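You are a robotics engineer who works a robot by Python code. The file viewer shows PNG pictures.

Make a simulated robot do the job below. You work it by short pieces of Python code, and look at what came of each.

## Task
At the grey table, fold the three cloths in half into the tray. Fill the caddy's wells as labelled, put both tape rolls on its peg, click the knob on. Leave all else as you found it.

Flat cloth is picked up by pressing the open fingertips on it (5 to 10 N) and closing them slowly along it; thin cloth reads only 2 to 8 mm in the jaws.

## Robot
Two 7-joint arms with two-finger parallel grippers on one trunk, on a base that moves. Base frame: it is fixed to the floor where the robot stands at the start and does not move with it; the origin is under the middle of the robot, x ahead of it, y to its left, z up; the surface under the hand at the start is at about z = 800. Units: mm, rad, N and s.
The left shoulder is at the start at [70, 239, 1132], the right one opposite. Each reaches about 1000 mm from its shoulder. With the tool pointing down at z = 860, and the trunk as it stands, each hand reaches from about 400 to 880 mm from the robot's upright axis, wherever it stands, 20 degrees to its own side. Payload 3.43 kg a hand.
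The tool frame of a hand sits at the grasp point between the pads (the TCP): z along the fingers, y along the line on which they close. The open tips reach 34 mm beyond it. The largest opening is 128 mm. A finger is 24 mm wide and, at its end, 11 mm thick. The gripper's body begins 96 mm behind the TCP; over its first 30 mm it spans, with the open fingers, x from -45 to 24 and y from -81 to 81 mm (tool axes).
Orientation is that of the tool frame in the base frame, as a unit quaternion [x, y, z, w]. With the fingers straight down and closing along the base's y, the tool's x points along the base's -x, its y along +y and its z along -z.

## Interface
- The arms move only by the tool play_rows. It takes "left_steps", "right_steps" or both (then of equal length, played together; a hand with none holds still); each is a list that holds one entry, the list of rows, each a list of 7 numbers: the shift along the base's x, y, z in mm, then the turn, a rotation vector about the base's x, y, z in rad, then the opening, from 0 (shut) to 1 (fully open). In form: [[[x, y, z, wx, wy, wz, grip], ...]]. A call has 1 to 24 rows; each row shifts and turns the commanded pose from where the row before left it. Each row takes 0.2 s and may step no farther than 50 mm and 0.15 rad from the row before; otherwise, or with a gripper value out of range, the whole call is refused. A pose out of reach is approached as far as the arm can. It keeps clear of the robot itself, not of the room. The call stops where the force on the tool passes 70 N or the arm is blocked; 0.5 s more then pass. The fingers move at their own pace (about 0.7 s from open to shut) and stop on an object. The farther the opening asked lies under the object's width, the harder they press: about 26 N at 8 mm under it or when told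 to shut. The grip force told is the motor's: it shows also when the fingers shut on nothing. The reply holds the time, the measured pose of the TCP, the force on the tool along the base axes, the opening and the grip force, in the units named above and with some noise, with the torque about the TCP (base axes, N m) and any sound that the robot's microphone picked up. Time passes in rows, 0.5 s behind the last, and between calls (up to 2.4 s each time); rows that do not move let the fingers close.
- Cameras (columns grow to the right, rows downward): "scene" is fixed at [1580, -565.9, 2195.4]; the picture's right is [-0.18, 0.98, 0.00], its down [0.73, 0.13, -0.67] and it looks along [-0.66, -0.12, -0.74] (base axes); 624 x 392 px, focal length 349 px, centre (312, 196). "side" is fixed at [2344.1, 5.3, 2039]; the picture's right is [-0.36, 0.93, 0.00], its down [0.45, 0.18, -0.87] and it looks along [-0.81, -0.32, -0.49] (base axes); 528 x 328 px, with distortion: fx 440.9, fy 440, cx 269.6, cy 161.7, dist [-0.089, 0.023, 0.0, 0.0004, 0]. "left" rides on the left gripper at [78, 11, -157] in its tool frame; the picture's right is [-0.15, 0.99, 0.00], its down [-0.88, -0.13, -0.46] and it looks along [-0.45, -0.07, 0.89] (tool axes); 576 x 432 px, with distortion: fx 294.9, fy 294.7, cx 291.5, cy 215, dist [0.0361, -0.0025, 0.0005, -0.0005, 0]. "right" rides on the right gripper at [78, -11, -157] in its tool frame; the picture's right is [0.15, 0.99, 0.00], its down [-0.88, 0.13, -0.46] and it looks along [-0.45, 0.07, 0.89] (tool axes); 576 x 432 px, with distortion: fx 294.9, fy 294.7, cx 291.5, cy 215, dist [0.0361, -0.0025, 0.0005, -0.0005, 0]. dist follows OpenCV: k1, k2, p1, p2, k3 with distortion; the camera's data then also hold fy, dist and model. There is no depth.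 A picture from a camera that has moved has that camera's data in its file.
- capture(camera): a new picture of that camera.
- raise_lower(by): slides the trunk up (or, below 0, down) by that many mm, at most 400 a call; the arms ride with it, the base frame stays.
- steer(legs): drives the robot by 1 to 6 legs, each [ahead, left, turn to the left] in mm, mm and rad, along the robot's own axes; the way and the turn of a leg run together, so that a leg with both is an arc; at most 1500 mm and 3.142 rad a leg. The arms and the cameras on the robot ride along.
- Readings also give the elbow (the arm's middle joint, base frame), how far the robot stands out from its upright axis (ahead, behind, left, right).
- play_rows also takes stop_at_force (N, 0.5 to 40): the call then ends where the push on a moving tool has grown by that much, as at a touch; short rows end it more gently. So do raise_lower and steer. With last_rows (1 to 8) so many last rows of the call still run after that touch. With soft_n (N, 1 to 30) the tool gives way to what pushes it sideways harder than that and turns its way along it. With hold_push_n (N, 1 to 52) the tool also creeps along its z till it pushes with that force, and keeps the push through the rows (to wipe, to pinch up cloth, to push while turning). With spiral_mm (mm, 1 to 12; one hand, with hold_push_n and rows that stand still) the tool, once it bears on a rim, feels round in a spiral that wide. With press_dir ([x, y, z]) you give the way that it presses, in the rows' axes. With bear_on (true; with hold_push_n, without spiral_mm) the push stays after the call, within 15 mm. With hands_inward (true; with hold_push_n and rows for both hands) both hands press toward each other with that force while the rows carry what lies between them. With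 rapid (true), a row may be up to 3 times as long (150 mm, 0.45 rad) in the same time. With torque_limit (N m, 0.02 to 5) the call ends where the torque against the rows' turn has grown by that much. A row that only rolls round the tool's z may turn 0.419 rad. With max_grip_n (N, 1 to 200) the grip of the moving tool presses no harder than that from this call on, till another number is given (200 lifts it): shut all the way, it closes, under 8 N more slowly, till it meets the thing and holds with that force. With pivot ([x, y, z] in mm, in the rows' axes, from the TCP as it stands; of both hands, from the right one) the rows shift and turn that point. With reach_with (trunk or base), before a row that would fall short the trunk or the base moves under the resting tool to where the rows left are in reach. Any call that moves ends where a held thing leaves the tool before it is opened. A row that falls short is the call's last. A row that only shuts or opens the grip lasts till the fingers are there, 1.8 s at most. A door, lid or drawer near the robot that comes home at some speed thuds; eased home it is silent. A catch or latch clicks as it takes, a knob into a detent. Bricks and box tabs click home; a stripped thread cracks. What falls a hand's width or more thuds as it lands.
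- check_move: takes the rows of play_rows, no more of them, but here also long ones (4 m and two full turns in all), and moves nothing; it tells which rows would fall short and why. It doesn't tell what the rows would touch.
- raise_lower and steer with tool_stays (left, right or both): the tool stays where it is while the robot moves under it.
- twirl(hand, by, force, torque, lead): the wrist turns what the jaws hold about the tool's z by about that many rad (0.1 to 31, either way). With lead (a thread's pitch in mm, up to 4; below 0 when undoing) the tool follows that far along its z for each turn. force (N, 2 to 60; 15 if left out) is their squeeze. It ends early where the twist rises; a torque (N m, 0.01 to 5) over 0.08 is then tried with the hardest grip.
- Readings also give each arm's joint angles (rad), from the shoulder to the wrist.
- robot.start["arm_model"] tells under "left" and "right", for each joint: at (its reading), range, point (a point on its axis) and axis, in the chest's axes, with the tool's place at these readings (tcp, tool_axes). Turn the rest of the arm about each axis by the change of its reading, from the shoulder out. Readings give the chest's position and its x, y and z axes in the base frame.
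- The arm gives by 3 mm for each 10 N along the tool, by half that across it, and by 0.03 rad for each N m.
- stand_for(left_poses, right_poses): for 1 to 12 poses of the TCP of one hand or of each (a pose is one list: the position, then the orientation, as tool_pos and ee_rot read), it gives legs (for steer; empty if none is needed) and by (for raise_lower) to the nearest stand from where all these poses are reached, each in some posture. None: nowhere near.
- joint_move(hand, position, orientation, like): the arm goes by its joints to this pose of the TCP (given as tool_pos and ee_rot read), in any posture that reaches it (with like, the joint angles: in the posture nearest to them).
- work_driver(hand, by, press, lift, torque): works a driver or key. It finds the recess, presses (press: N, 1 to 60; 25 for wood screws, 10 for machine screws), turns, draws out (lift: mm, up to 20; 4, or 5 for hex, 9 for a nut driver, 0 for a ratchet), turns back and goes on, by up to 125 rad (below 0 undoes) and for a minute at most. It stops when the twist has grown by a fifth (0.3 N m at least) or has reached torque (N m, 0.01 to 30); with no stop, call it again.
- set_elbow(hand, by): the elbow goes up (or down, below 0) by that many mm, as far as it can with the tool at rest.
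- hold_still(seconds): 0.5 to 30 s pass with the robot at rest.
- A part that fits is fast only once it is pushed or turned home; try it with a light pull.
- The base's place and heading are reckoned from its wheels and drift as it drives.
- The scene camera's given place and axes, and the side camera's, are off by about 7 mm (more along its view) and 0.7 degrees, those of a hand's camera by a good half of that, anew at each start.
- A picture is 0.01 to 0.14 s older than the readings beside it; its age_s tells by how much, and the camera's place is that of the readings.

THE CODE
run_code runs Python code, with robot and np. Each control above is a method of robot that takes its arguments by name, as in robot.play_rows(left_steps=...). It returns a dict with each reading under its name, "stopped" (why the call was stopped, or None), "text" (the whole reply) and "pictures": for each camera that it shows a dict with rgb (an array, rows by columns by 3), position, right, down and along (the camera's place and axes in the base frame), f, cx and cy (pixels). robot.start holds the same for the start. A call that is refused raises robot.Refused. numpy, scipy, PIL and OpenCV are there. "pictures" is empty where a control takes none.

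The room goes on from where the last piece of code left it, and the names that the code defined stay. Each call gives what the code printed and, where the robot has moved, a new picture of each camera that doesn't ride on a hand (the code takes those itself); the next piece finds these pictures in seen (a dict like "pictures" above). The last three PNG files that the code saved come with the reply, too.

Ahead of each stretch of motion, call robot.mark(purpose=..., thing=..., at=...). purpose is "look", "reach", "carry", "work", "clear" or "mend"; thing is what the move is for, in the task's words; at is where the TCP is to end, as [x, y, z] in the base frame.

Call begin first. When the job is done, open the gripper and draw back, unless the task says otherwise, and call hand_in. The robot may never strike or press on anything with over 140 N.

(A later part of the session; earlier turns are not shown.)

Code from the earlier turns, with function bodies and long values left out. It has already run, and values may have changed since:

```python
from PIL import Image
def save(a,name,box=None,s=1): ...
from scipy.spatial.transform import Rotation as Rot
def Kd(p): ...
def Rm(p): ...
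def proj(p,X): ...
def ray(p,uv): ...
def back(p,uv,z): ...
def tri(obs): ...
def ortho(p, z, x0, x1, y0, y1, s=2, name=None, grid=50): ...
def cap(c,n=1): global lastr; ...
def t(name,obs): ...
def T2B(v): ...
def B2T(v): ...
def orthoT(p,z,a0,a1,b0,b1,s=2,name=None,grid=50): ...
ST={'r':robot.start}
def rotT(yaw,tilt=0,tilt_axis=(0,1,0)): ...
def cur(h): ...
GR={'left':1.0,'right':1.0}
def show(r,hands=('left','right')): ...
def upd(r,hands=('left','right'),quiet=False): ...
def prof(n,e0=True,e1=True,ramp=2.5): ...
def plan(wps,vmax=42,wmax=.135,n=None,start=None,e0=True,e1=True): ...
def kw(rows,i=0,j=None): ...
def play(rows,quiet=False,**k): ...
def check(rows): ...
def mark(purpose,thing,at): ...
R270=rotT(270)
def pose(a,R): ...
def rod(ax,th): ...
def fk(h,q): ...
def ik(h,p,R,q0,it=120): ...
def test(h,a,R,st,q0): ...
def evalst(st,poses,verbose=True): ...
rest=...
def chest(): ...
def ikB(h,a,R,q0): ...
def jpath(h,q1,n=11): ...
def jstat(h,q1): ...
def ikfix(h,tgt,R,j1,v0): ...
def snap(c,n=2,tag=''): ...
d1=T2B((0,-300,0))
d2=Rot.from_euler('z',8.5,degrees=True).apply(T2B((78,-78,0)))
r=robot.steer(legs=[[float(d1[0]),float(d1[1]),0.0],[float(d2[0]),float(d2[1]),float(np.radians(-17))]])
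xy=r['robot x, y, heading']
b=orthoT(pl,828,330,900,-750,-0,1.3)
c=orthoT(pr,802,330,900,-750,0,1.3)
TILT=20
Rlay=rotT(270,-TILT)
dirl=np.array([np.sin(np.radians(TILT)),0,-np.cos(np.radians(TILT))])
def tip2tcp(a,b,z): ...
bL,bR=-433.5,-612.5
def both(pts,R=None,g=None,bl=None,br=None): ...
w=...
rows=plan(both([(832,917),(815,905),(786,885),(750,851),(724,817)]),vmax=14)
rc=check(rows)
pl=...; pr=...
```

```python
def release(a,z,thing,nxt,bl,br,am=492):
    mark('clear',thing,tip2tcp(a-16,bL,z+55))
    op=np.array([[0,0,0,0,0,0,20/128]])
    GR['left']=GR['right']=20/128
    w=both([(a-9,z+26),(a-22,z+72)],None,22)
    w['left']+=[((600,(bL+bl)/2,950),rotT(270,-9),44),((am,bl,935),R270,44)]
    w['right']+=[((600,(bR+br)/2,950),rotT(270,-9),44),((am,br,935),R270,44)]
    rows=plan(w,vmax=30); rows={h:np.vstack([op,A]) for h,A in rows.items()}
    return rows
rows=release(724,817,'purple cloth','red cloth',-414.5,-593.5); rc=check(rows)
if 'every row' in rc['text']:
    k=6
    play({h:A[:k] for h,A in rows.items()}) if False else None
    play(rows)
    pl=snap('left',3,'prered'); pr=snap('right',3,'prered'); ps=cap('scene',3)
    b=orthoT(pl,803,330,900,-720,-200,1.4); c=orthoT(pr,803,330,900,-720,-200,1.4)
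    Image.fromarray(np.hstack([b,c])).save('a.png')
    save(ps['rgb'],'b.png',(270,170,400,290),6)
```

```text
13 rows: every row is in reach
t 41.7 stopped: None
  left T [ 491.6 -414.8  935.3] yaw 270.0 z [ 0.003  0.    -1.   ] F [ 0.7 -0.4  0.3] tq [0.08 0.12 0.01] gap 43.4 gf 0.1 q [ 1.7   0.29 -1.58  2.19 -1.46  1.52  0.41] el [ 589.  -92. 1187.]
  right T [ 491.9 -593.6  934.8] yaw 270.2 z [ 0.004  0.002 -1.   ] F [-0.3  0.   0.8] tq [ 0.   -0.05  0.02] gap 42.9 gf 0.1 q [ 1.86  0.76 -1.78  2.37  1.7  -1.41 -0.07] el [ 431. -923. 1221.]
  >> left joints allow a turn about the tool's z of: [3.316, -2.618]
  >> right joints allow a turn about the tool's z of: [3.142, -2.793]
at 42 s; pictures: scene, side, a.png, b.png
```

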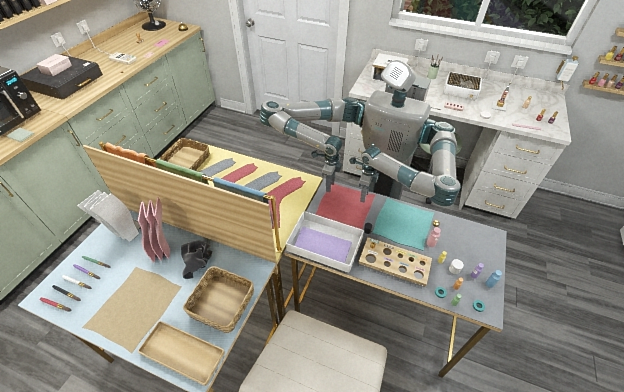

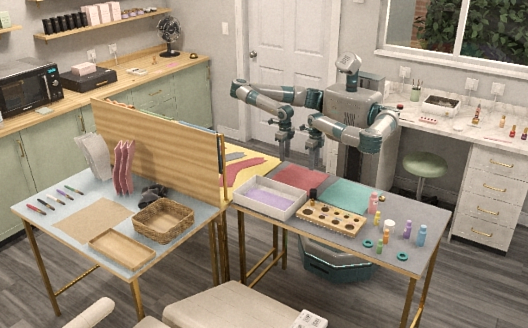

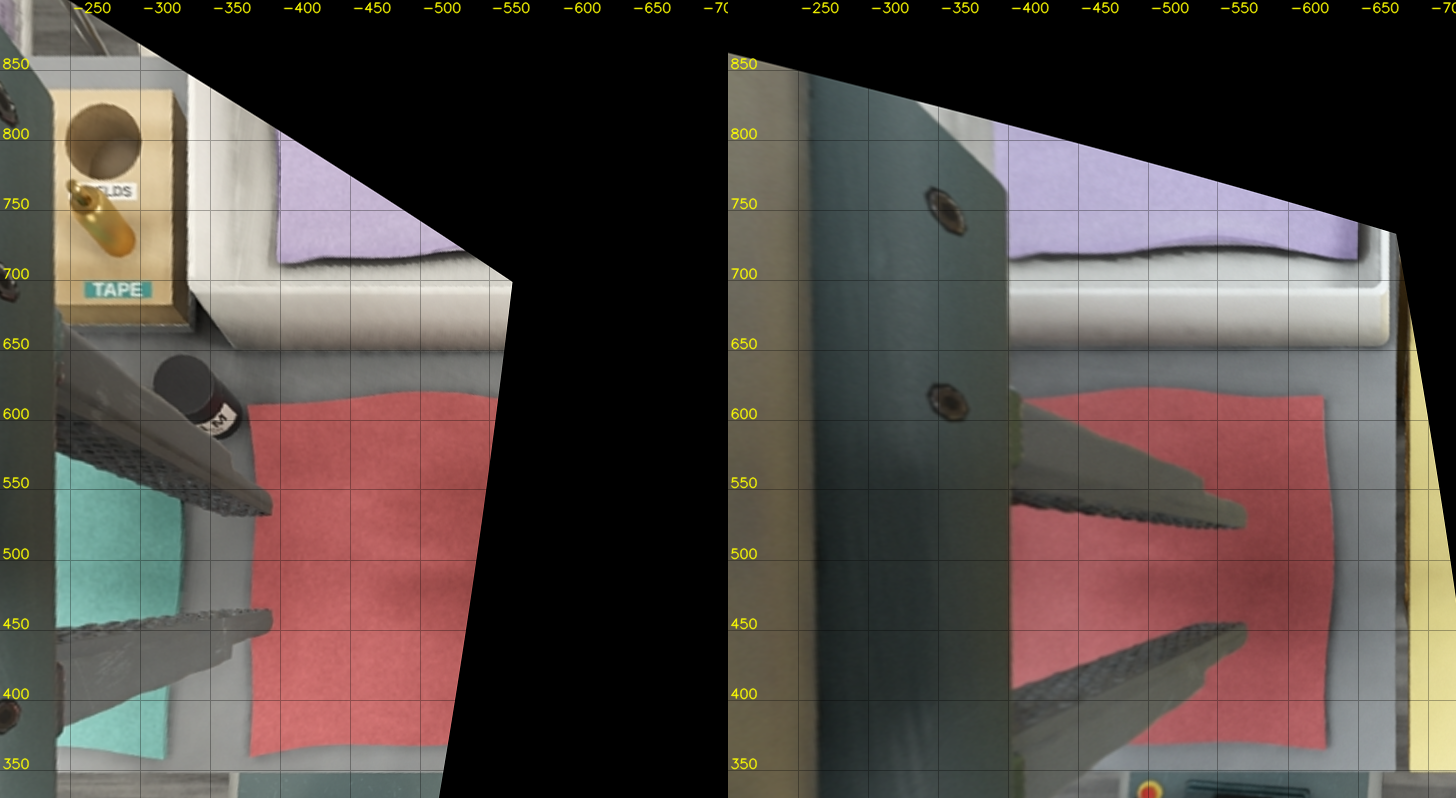

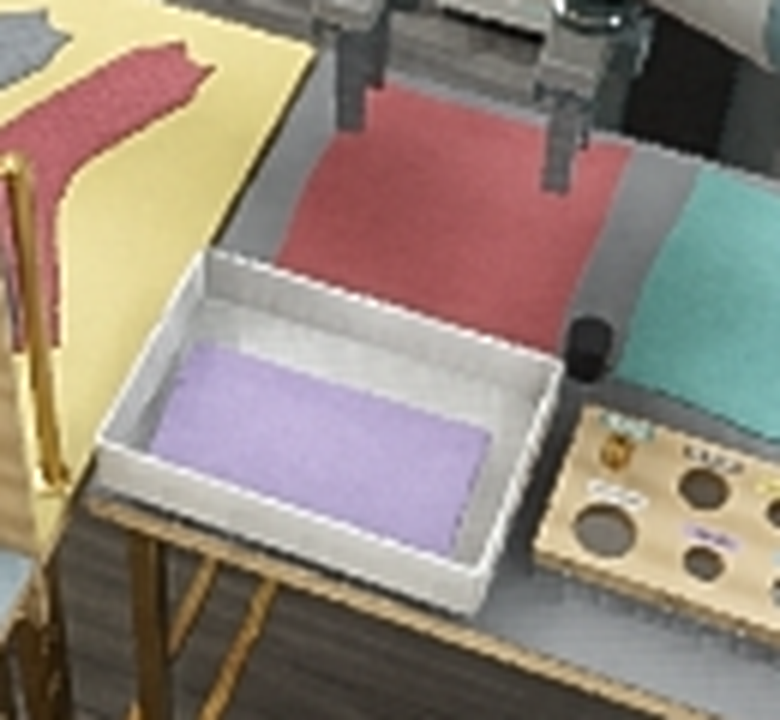

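```python
def pinch(thing,pL,pR):
    mark('reach',thing,(*pL,838))
    play(plan({'left':[((*pL,839.5),R270,44)],'right':[((*pR,839.5),R270,44)]},vmax=32),quiet=True)
    mark('work',thing,(*pL,838))
    z=np.array([[0,0,0,0,0,0,x/128] for x in [44,44,44,44,37,30,23,16,0]])
    r=play({'left':z,'right':z},hold_push_n=7)
    pl=snap('left',1,'pinch'); pr=snap('right',1,'pinch')
    save(np.hstack([pl['rgb'],pr['rgb']]),'a.png',None,1.4)
pinch('red cloth',(491,-414.5),(493.5,-593.5))
```

```text
t 50.8 stopped: None
  left T [ 491.  -415.   837.9] yaw 270.0 z [-0.003  0.003 -1.   ] F [ 0.3 -1.7  6.7] tq [0.1  0.17 0.02] gap 7.3 gf 3.6 q [ 1.54  0.28 -1.72  2.18 -1.68  1.46  0.41] el [ 593.  -95. 1117.]
  right T [ 493.4 -593.4  837.8] yaw 270.2 z [-0.001  0.006 -1.   ] F [-1.  -0.7  6.5] tq [-0.02 -0.    0.04] gap 6.8 gf 5.5 q [ 1.68  0.74 -1.9   2.35  1.44 -1.33 -0.04] el [ 448. -918. 1160.]
  >> left joints allow a turn about the tool's z of: [3.316, -2.618]
  >> right joints allow a turn about the tool's z of: [2.967, -2.967]
at 51 s; pictures: scene, side, a.png
```

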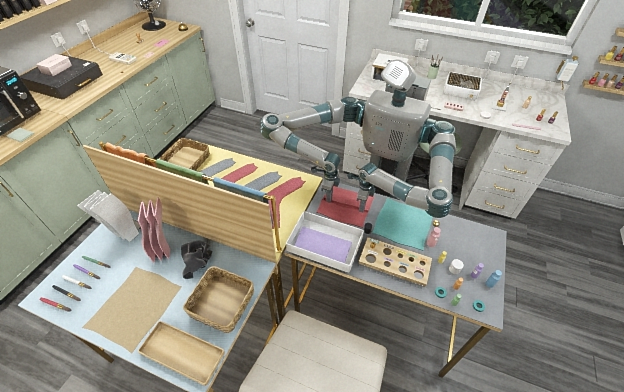

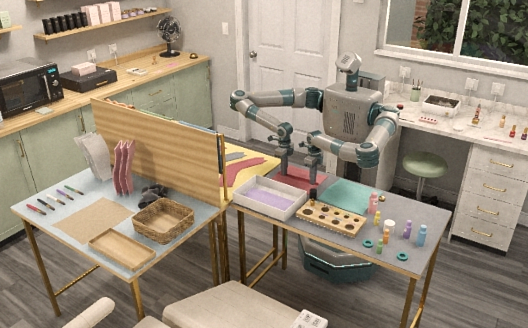

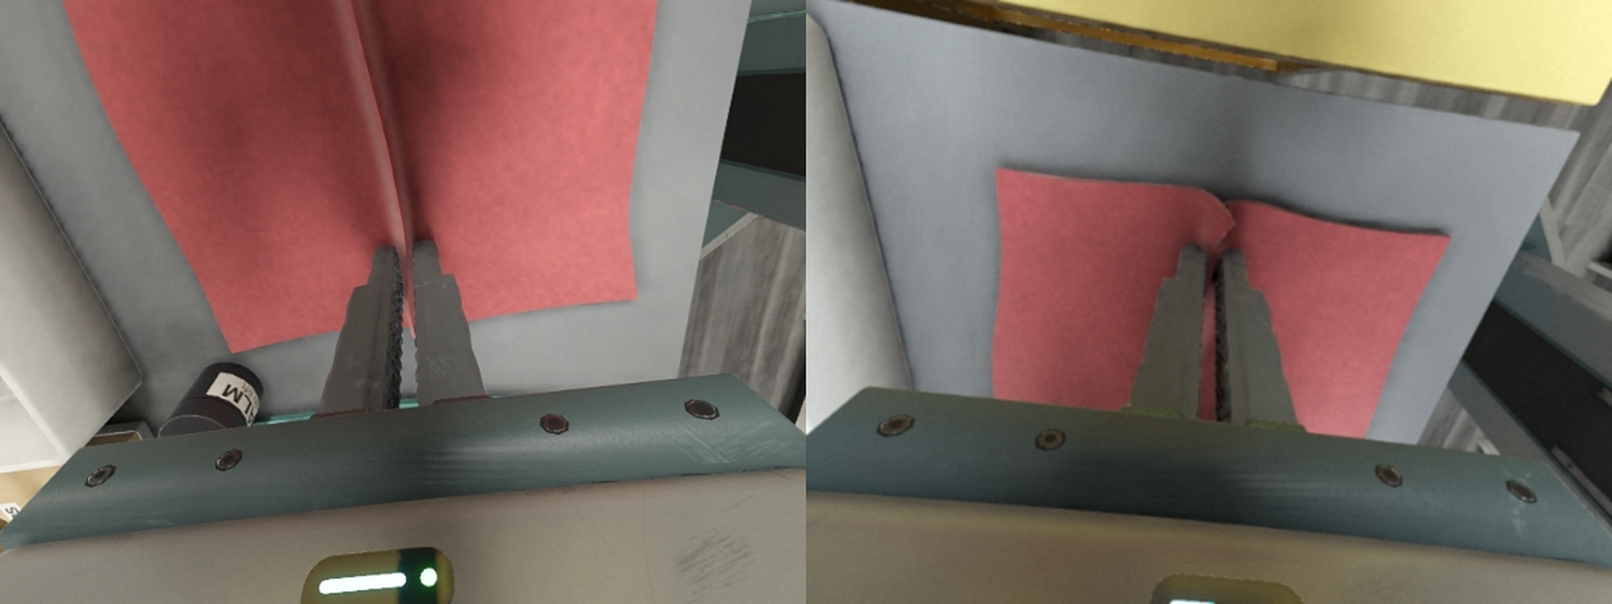

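```python
def carry(thing,zt):
    pL=B2T(cur('left')[0]); pR=B2T(cur('right')[0]); w={}
    for h,p,b in(('left',pL,bL),('right',pR,bR)):
        w[h]=[((p[0],p[1],950),R270,0),((p[0]+25,p[1]+(b-p[1])*.1,1015),R270,0),((640,p[1]+(b-p[1])*.75,1028),rotT(270,-9),0),(tip2tcp(805,b,987),Rlay,0),(tip2tcp(833,b,zt),Rlay,0)]
    return plan(w,vmax=25)
rows=carry('red cloth',942); rc=check(rows)
if 'every row' in rc['text']:
    mark('carry','red cloth',tip2tcp(724,bL,824))
    play(rows)
    pl=snap('left',1,'overtray'); pr=snap('right',1,'overtray'); ps=cap('scene',3); pd=cap('side',3)
    save(np.hstack([pl['rgb'],pr['rgb']]),'a.png',None,1.4)
    save(pd['rgb'],'c.png',(215,120,345,240),6)
```

```text
23 rows: every row is in reach
t 55.9 stopped: None
  left T [ 821.5 -433.   971.2] yaw 269.7 z [ 0.341 -0.006 -0.94 ] F [-0.1 -1.4  0.7] tq [0.12 0.09 0.04] gap 4.4 gf 25.8 q [ 1.71  0.21 -1.62  1.37 -1.77  1.46 -0.33] el [ 592. -125. 1189.]
  right T [ 821.8 -612.2  971.4] yaw 269.6 z [ 0.334 -0.005 -0.943] F [-0.2  0.1  0.8] tq [0.13 0.05 0.06] gap 6.0 gf 4.1 q [ 1.8   0.53 -1.77  1.49  1.5  -1.29 -0.65] el [ 493. -845. 1212.]
  >> left joints allow a turn about the tool's z of: [2.618, -3.665]
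  >> right joints allow a turn about the tool's z of: [3.665, -2.269]
at 56 s; pictures: scene, side, a.png, c.png
```

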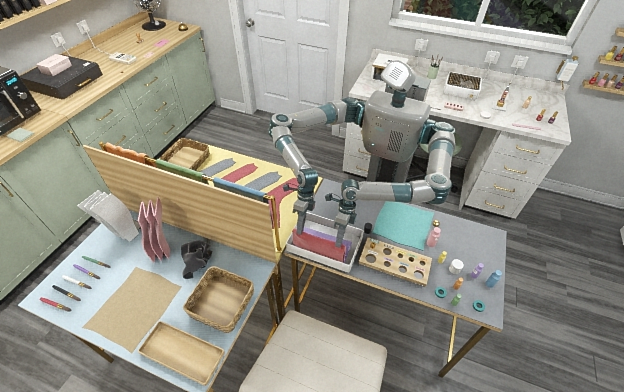

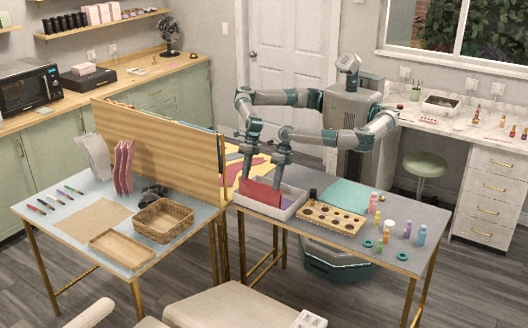

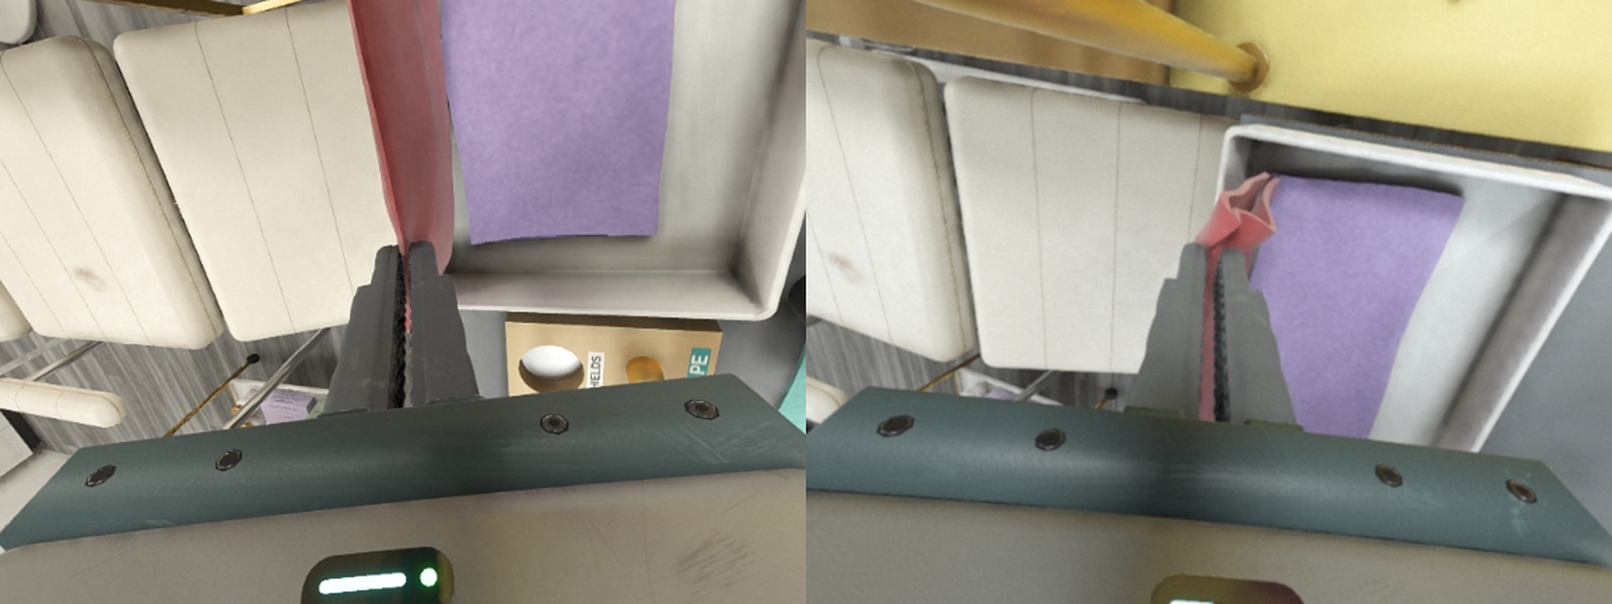

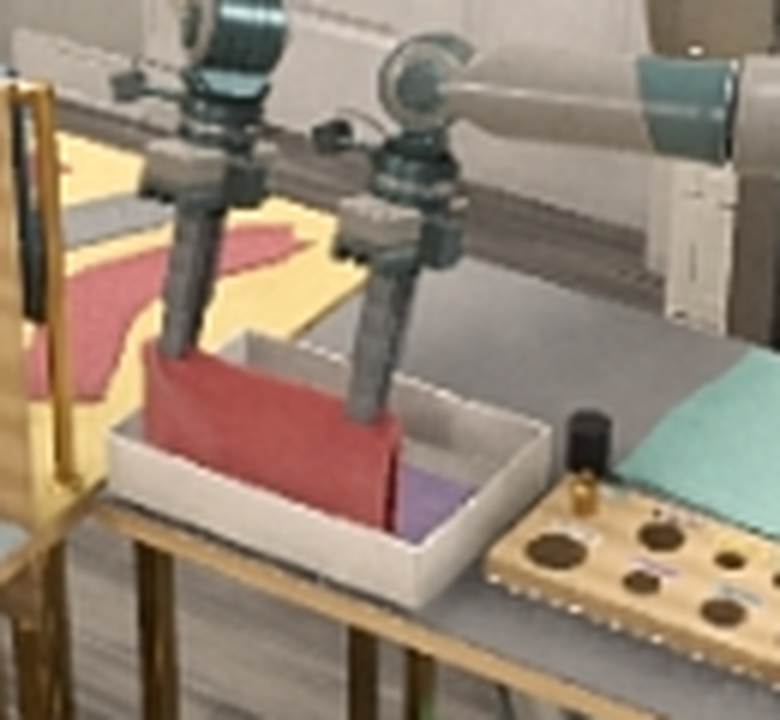

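```python
rows=plan(both([(825,923),(811,910),(782,888),(747,855),(719,824)]),vmax=14); rc=check(rows)
if 'every row' in rc['text']:
    mark('work','red cloth',tip2tcp(719,bL,824))
    play(rows)
    pl=snap('left',1,'laid'); pr=snap('right',1,'laid'); ps=cap('scene',3)
    save(np.hstack([pl['rgb'],pr['rgb']]),'a.png',None,1.4)
    save(pr['rgb'],'b.png',(120,70,400,260),4)
```

```text
14 rows: every row is in reach
t 59.3 stopped: None
  left T [ 707.5 -433.4  856.1] yaw 269.7 z [ 0.343 -0.003 -0.939] F [ 1.2 -0.8  2. ] tq [0.06 0.09 0.01] gap 4.4 gf 25.5 q [ 1.59  0.27 -1.73  1.78 -1.95  1.42  0.06] el [ 594.  -99. 1133.]
  right T [ 707.1 -612.4  855.9] yaw 269.6 z [ 0.336 -0.002 -0.942] F [0.4 0.5 1.5] tq [0.11 0.09 0.08] gap 6.0 gf 4.0 q [ 1.68  0.68 -1.86  1.93  1.23 -1.22 -0.3 ] el [ 464. -899. 1160.]
  >> left joints allow a turn about the tool's z of: [3.142, -3.316]
  >> right joints allow a turn about the tool's z of: [3.491, -2.793]
at 59 s; pictures: scene, side, a.png, b.png
```

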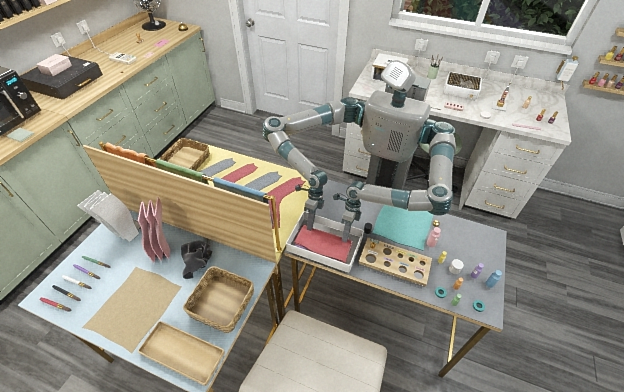

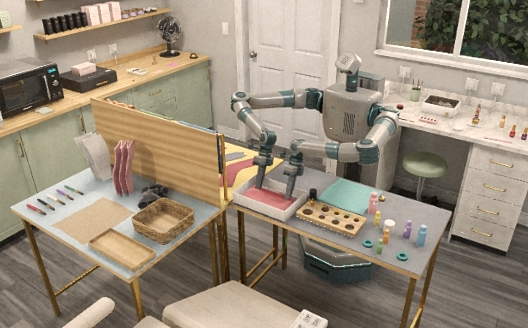

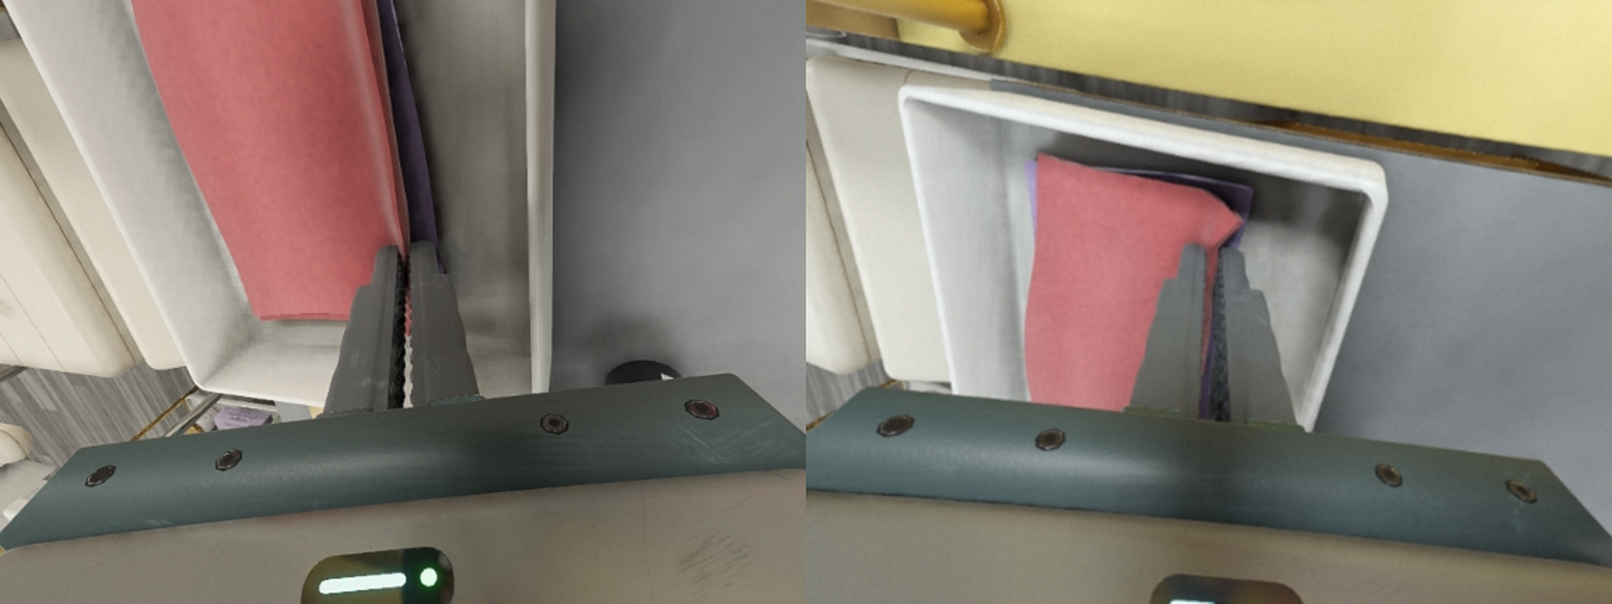

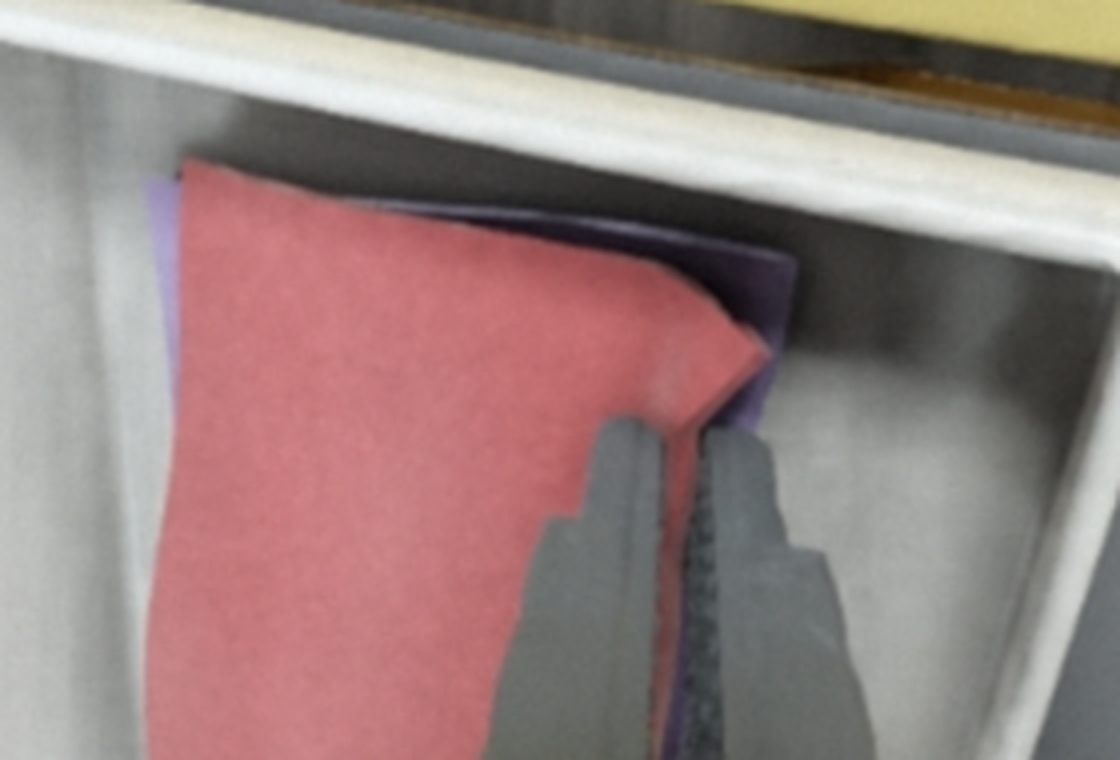

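```python
rows=release(719,824,'red cloth','teal cloth',-109,-288); rc=check(rows)
if 'every row' in rc['text']:
    play(rows)
    pl=snap('left',3,'preteal'); pr=snap('right',3,'preteal'); ps=cap('scene',4)
    b=orthoT(pl,803,330,900,-400,120,1.4); c=orthoT(pr,803,330,900,-450,70,1.4)
    Image.fromarray(np.hstack([b,c])).save('a.png')
    save(ps['rgb'],'b.png',(270,190,380,290),8)
```

```text
18 rows: every row is in reach
t 64.4 stopped: None
  left T [ 492.  -107.8  934.7] yaw 270.0 z [ 0.001 -0.006 -1.   ] F [0.2 0.  0.9] tq [0.01 0.03 0.  ] gap 44.5 gf 0.1 q [ 1.71  1.17 -1.59  2.47 -1.45  1.59 -0.2 ] el [ 391.  215. 1160.]
  right T [ 492.3 -288.6  935.2] yaw 270.0 z [ 0.    -0.003 -1.   ] F [-0.1  0.1  0.8] tq [-0.02 -0.02  0.01] gap 45.0 gf 0.1 q [ 1.8  -0.02 -1.67  1.94  1.74 -1.4   0.29] el [ 551. -618. 1226.]
  >> left joints allow a turn about the tool's z of: [2.793, -3.142]
  >> right joints allow a turn about the tool's z of: [3.142, -3.316]
at 64 s; pictures: scene, side, a.png, b.png
```

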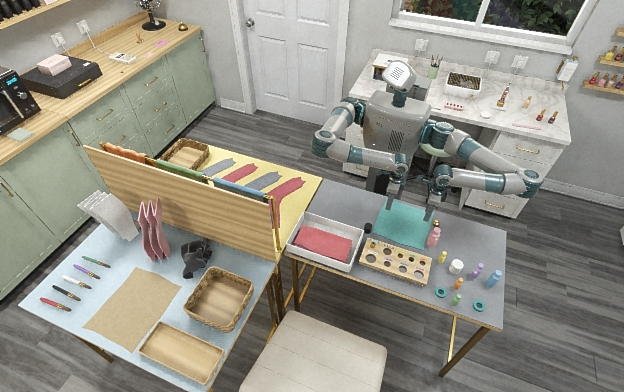

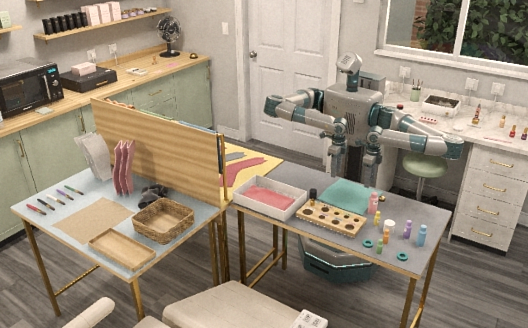

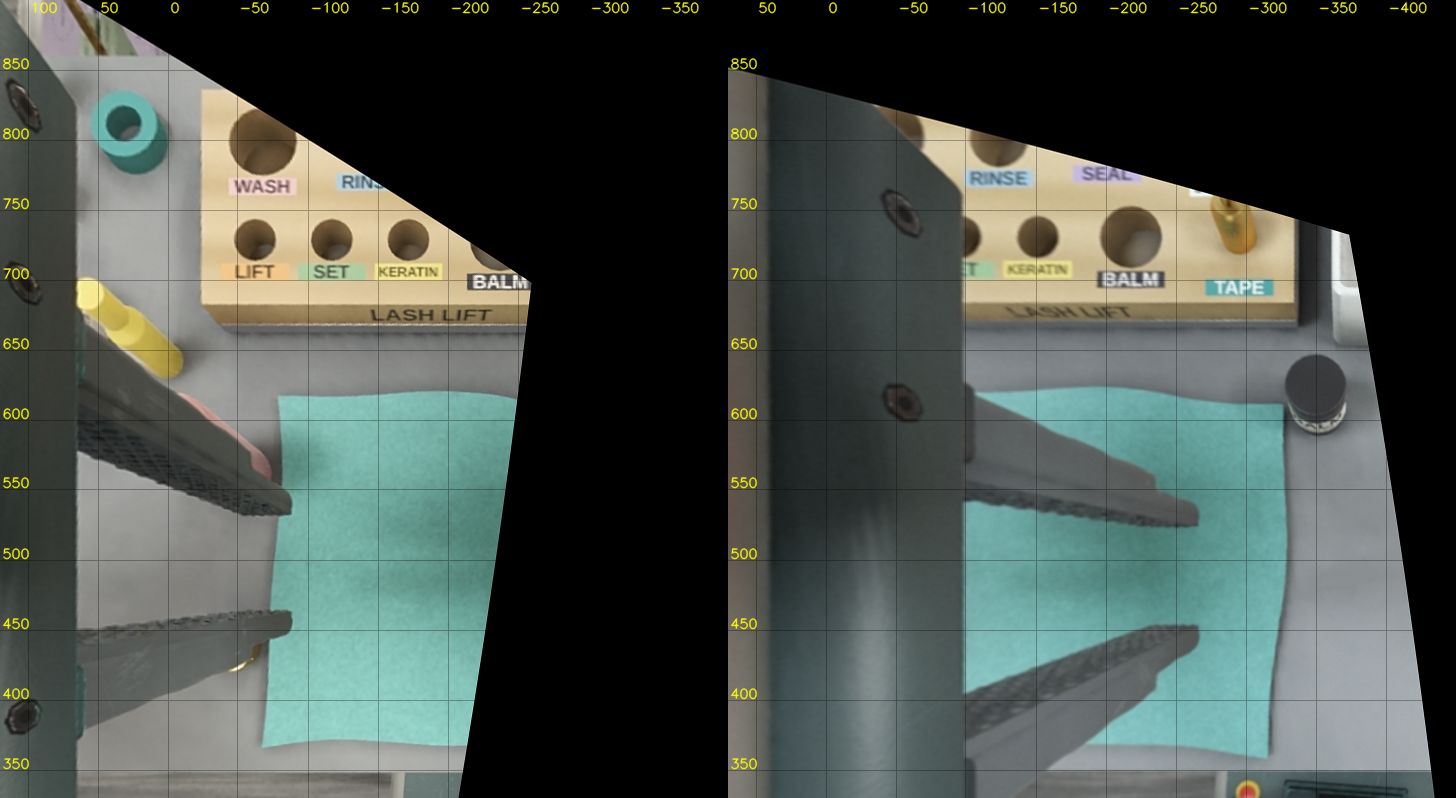

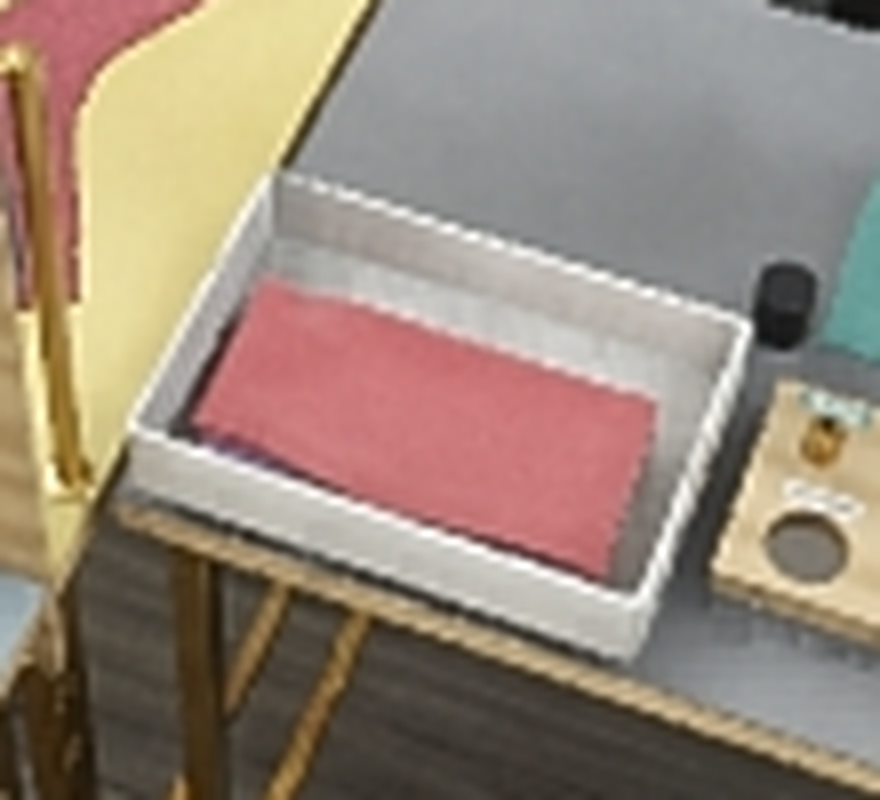

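```python
def pinch(thing,pL,pR,R=R270):
    mark('reach',thing,(*pL,838))
    rows=plan({'left':[((*pL,839.5),R,44)],'right':[((*pR,839.5),R,44)]},vmax=32); rc=check(rows)
    assert 'every row' in rc['text']
    play(rows,quiet=True)
    mark('work',thing,(*pL,838))
    z=np.array([[0,0,0,0,0,0,x/128] for x in [44,44,44,44,37,30,23,16,0]])
    r=play({'left':z,'right':z},hold_push_n=7)
    pl=snap('left',1,'pinch'); pr=snap('right',1,'pinch')
    save(np.hstack([pl['rgb'],pr['rgb']]),'a.png',None,1.4)
pinch('teal cloth',(496,-106),(488,-296),rotT(267.6))
```

```text
5 rows: every row is in reach
t 73.8 stopped: None
  left T [ 496.  -107.   837.8] yaw 267.9 z [-0.002  0.001 -1.   ] F [-0.1  0.4  7.6] tq [0.   0.   0.02] gap 8.3 gf 3.9 q [ 1.52  1.16 -1.73  2.44 -1.74  1.46 -0.23] el [ 397.  212. 1118.]
  right T [ 488.2 -295.5  837.6] yaw 267.9 z [ 0.006 -0.005 -1.   ] F [ 0.4 -1.8  6.9] tq [0.04 0.01 0.02] gap 6.5 gf 4.3 q [ 1.67 -0.04 -1.82  1.96  1.56 -1.31  0.37] el [ 560. -613. 1165.]
  >> left joints allow a turn about the tool's z of: [2.793, -3.142]
  >> right joints allow a turn about the tool's z of: [2.618, -3.316]
at 74 s; pictures: scene, side, a.png
```

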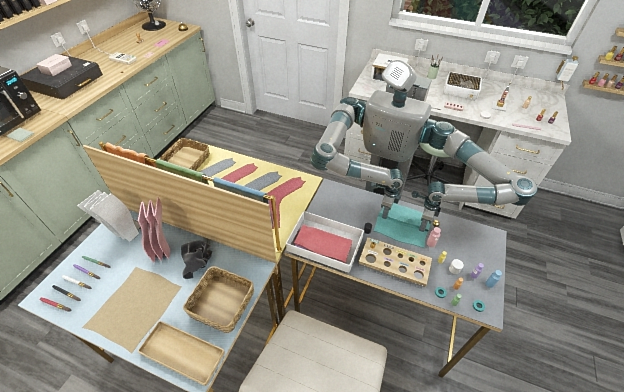

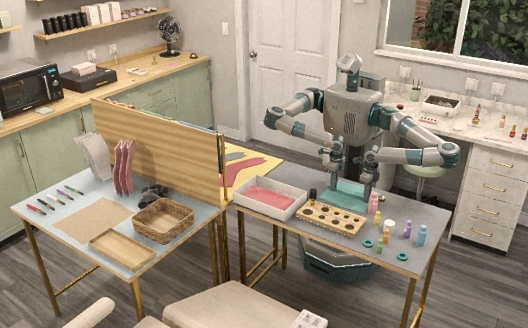

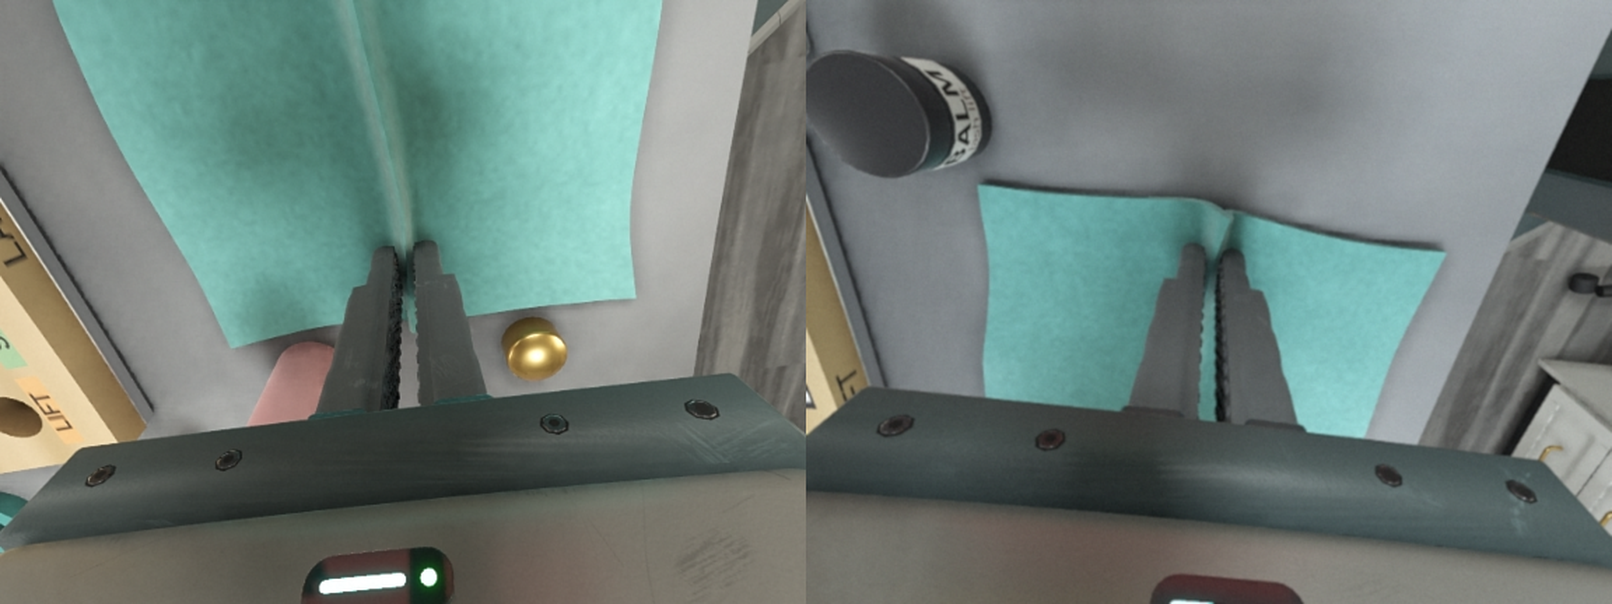

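```python
bL,bR=-428.5,-617.3
w={'left':[((497,-107,950),rotT(268),0),((515,-150,1015),R270,0),((640,-360,1030),rotT(270,-9),0),(tip2tcp(800,bL,990),Rlay,0),(tip2tcp(828,bL,948),Rlay,0)],
   'right':[((489.5,-295.5,950),rotT(268),0),((515,-338.7,1015),R270,0),((640,-548.7,1030),rotT(270,-9),0),(tip2tcp(800,bR,990),Rlay,0),(tip2tcp(828,bR,948),Rlay,0)]}
rows=plan(w,vmax=31); rc=check(rows)
if 'every row' in rc['text']:
    mark('carry','teal cloth',tip2tcp(719,bL,831))
    play(rows)
    pl=snap('left',1,'overtray'); pr=snap('right',1,'overtray'); pd=cap('side',3)
    save(np.hstack([pl['rgb'],pr['rgb']]),'a.png',None,1.4)
    save(pd['rgb'],'c.png',(215,120,345,240),6)
```

```text
23 rows: every row is in reach
t 79.6 stopped: None
  left T [ 817.  -428.5  977.6] yaw 270.1 z [ 0.342  0.002 -0.94 ] F [ 0.4 -0.3  0.1] tq [0.02 0.14 0.  ] gap 4.4 gf 25.4 q [ 1.75  0.22 -1.66  1.39 -1.73  1.44 -0.31] el [ 590. -120. 1204.]
  right T [ 817.  -617.9  978.2] yaw 270.0 z [ 0.335  0.003 -0.942] F [0.3 0.3 0.7] tq [0.05 0.11 0.04] gap 6.0 gf 3.0 q [ 1.74  0.56 -1.65  1.51  1.44 -1.37 -0.67] el [ 491. -855. 1194.]
  >> left joints allow a turn about the tool's z of: [2.618, -3.316]
  >> right joints allow a turn about the tool's z of: [3.665, -2.269]
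at 80 s; pictures: scene, side, a.png, c.png
```

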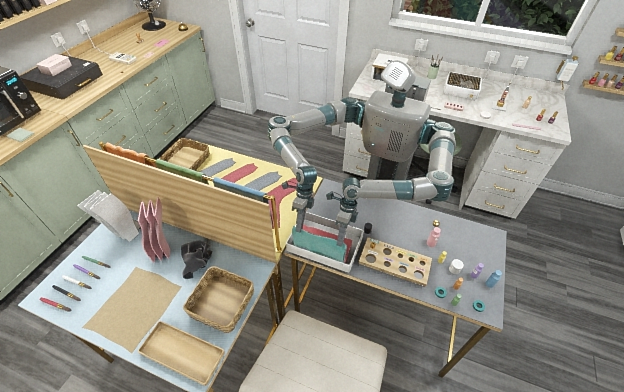

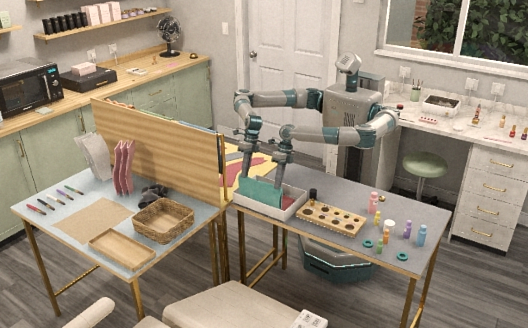

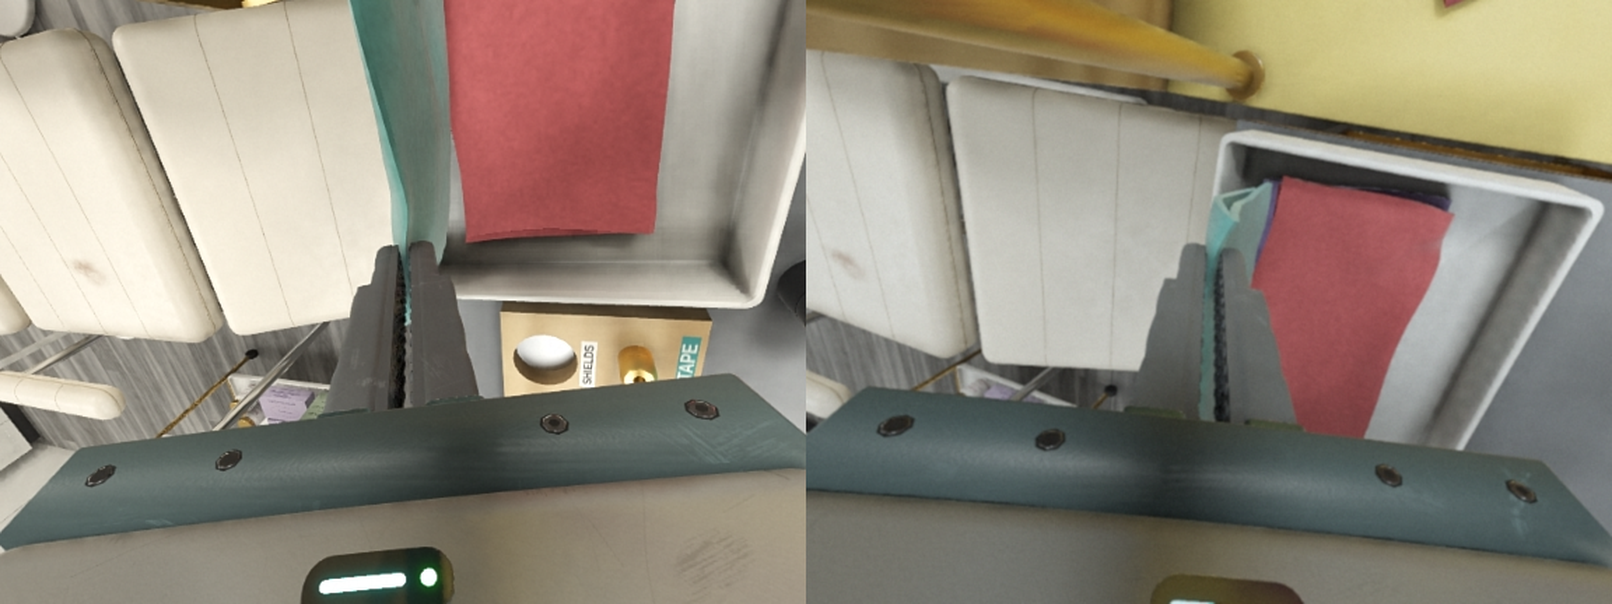

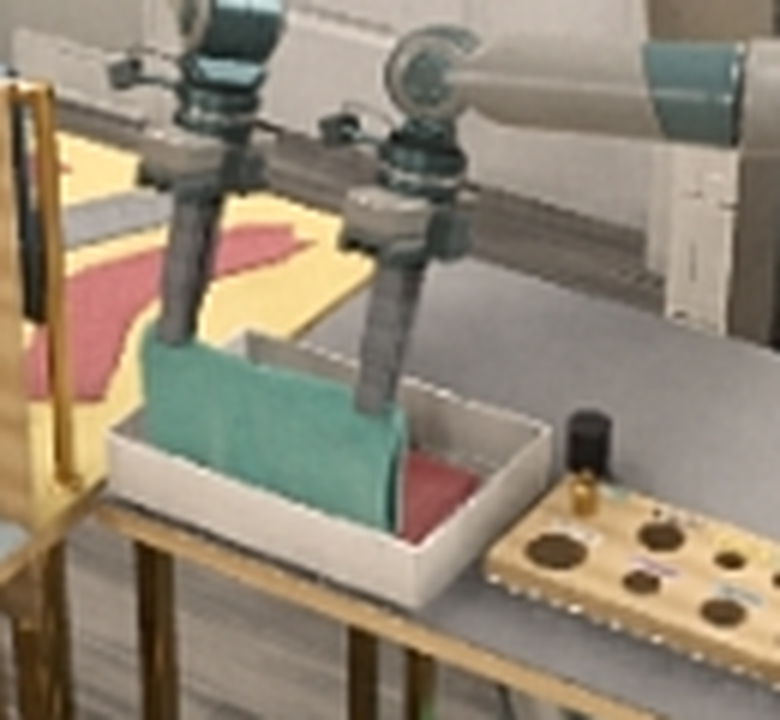

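```python
rows=plan(both([(823,931),(809,917),(780,895),(746,863),(718,833)]),vmax=14); rc=check(rows)
if 'every row' in rc['text']:
    mark('work','teal cloth',tip2tcp(718,bL,833))
    play(rows)
    pl=snap('left',1,'laid'); pr=snap('right',1,'laid')
    save(np.hstack([pl['rgb'],pr['rgb']]),'a.png',None,1.4)
```

```text
14 rows: every row is in reach
t 82.9 stopped: None
  left T [ 705.7 -428.4  865.4] yaw 270.1 z [ 0.344  0.003 -0.939] F [ 0.3 -0.4  1.4] tq [ 0.08 -0.02  0.02] gap 4.4 gf 25.1 q [ 1.62  0.28 -1.76  1.8  -1.92  1.41  0.08] el [ 593.  -96. 1149.]
  right T [ 706.  -617.4  865.3] yaw 269.9 z [ 0.339  0.002 -0.941] F [1.2 0.2 0.8] tq [0.04 0.08 0.03] gap 6.2 gf 2.9 q [ 1.61  0.71 -1.74  1.94  1.22 -1.29 -0.34] el [ 457. -909. 1140.]
  >> left joints allow a turn about the tool's z of: [3.142, -3.316]
  >> right joints allow a turn about the tool's z of: [3.491, -2.793]
at 83 s; pictures: scene, side, a.png
```

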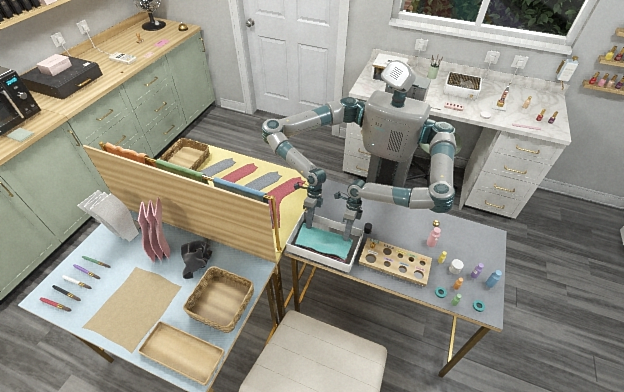

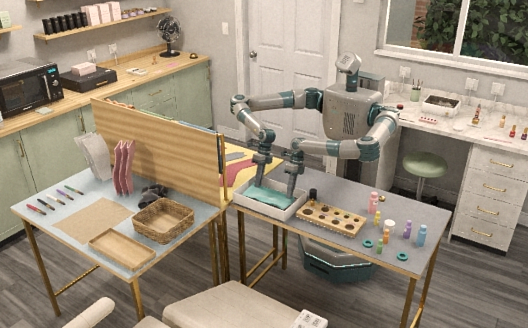

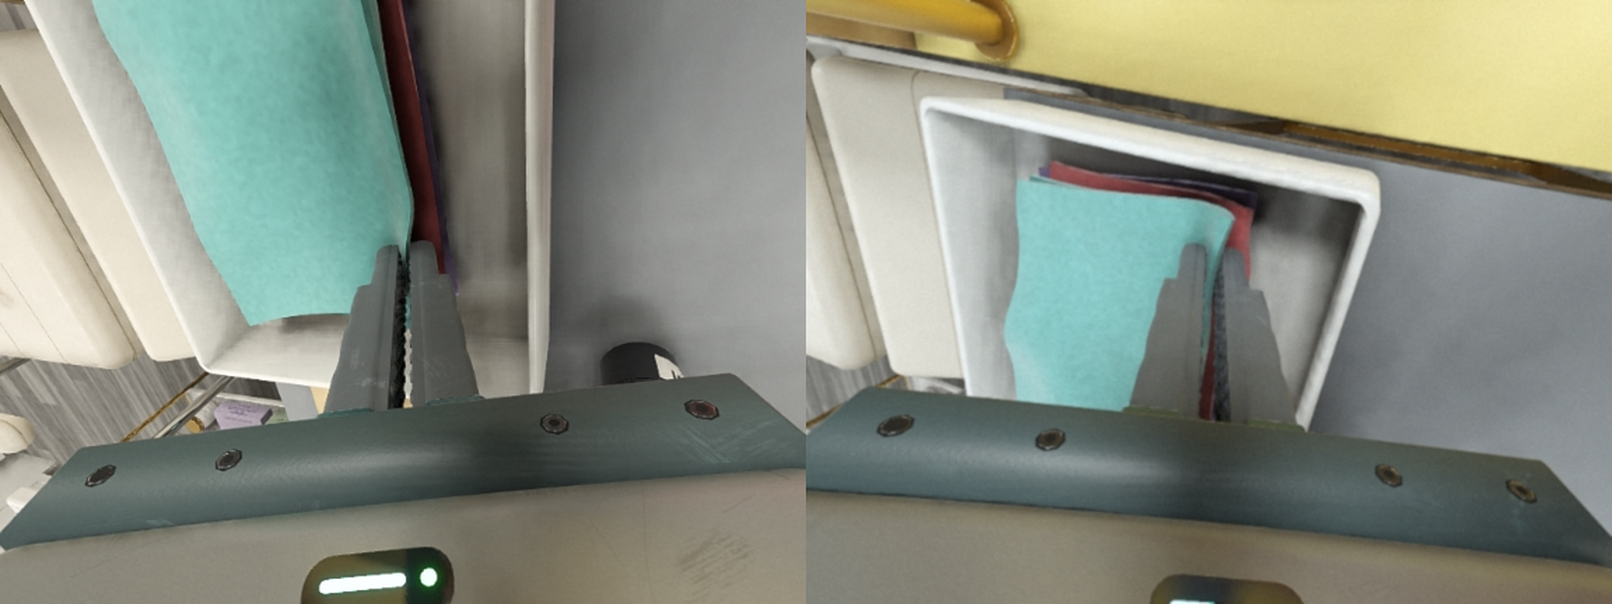

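```python
ps=cap('scene',8); pd=cap('side',8); pl=snap('left',4,'laid'); pr=snap('right',4,'laid')
save(ps['rgb'],'a.png',(280,205,370,280),12); save(pd['rgb'],'b.png',(228,165,315,230),12)
Image.fromarray(np.hstack([np.array(Image.fromarray(pl['rgb']).crop((30,0,350,270)).resize((800,675),Image.LANCZOS)),np.array(Image.fromarray(pr['rgb']).crop((100,80,360,300)).resize((800,675),Image.LANCZOS))])).save('c.png')
```

```text
at 83 s; pictures: a.png, b.png, c.png
```

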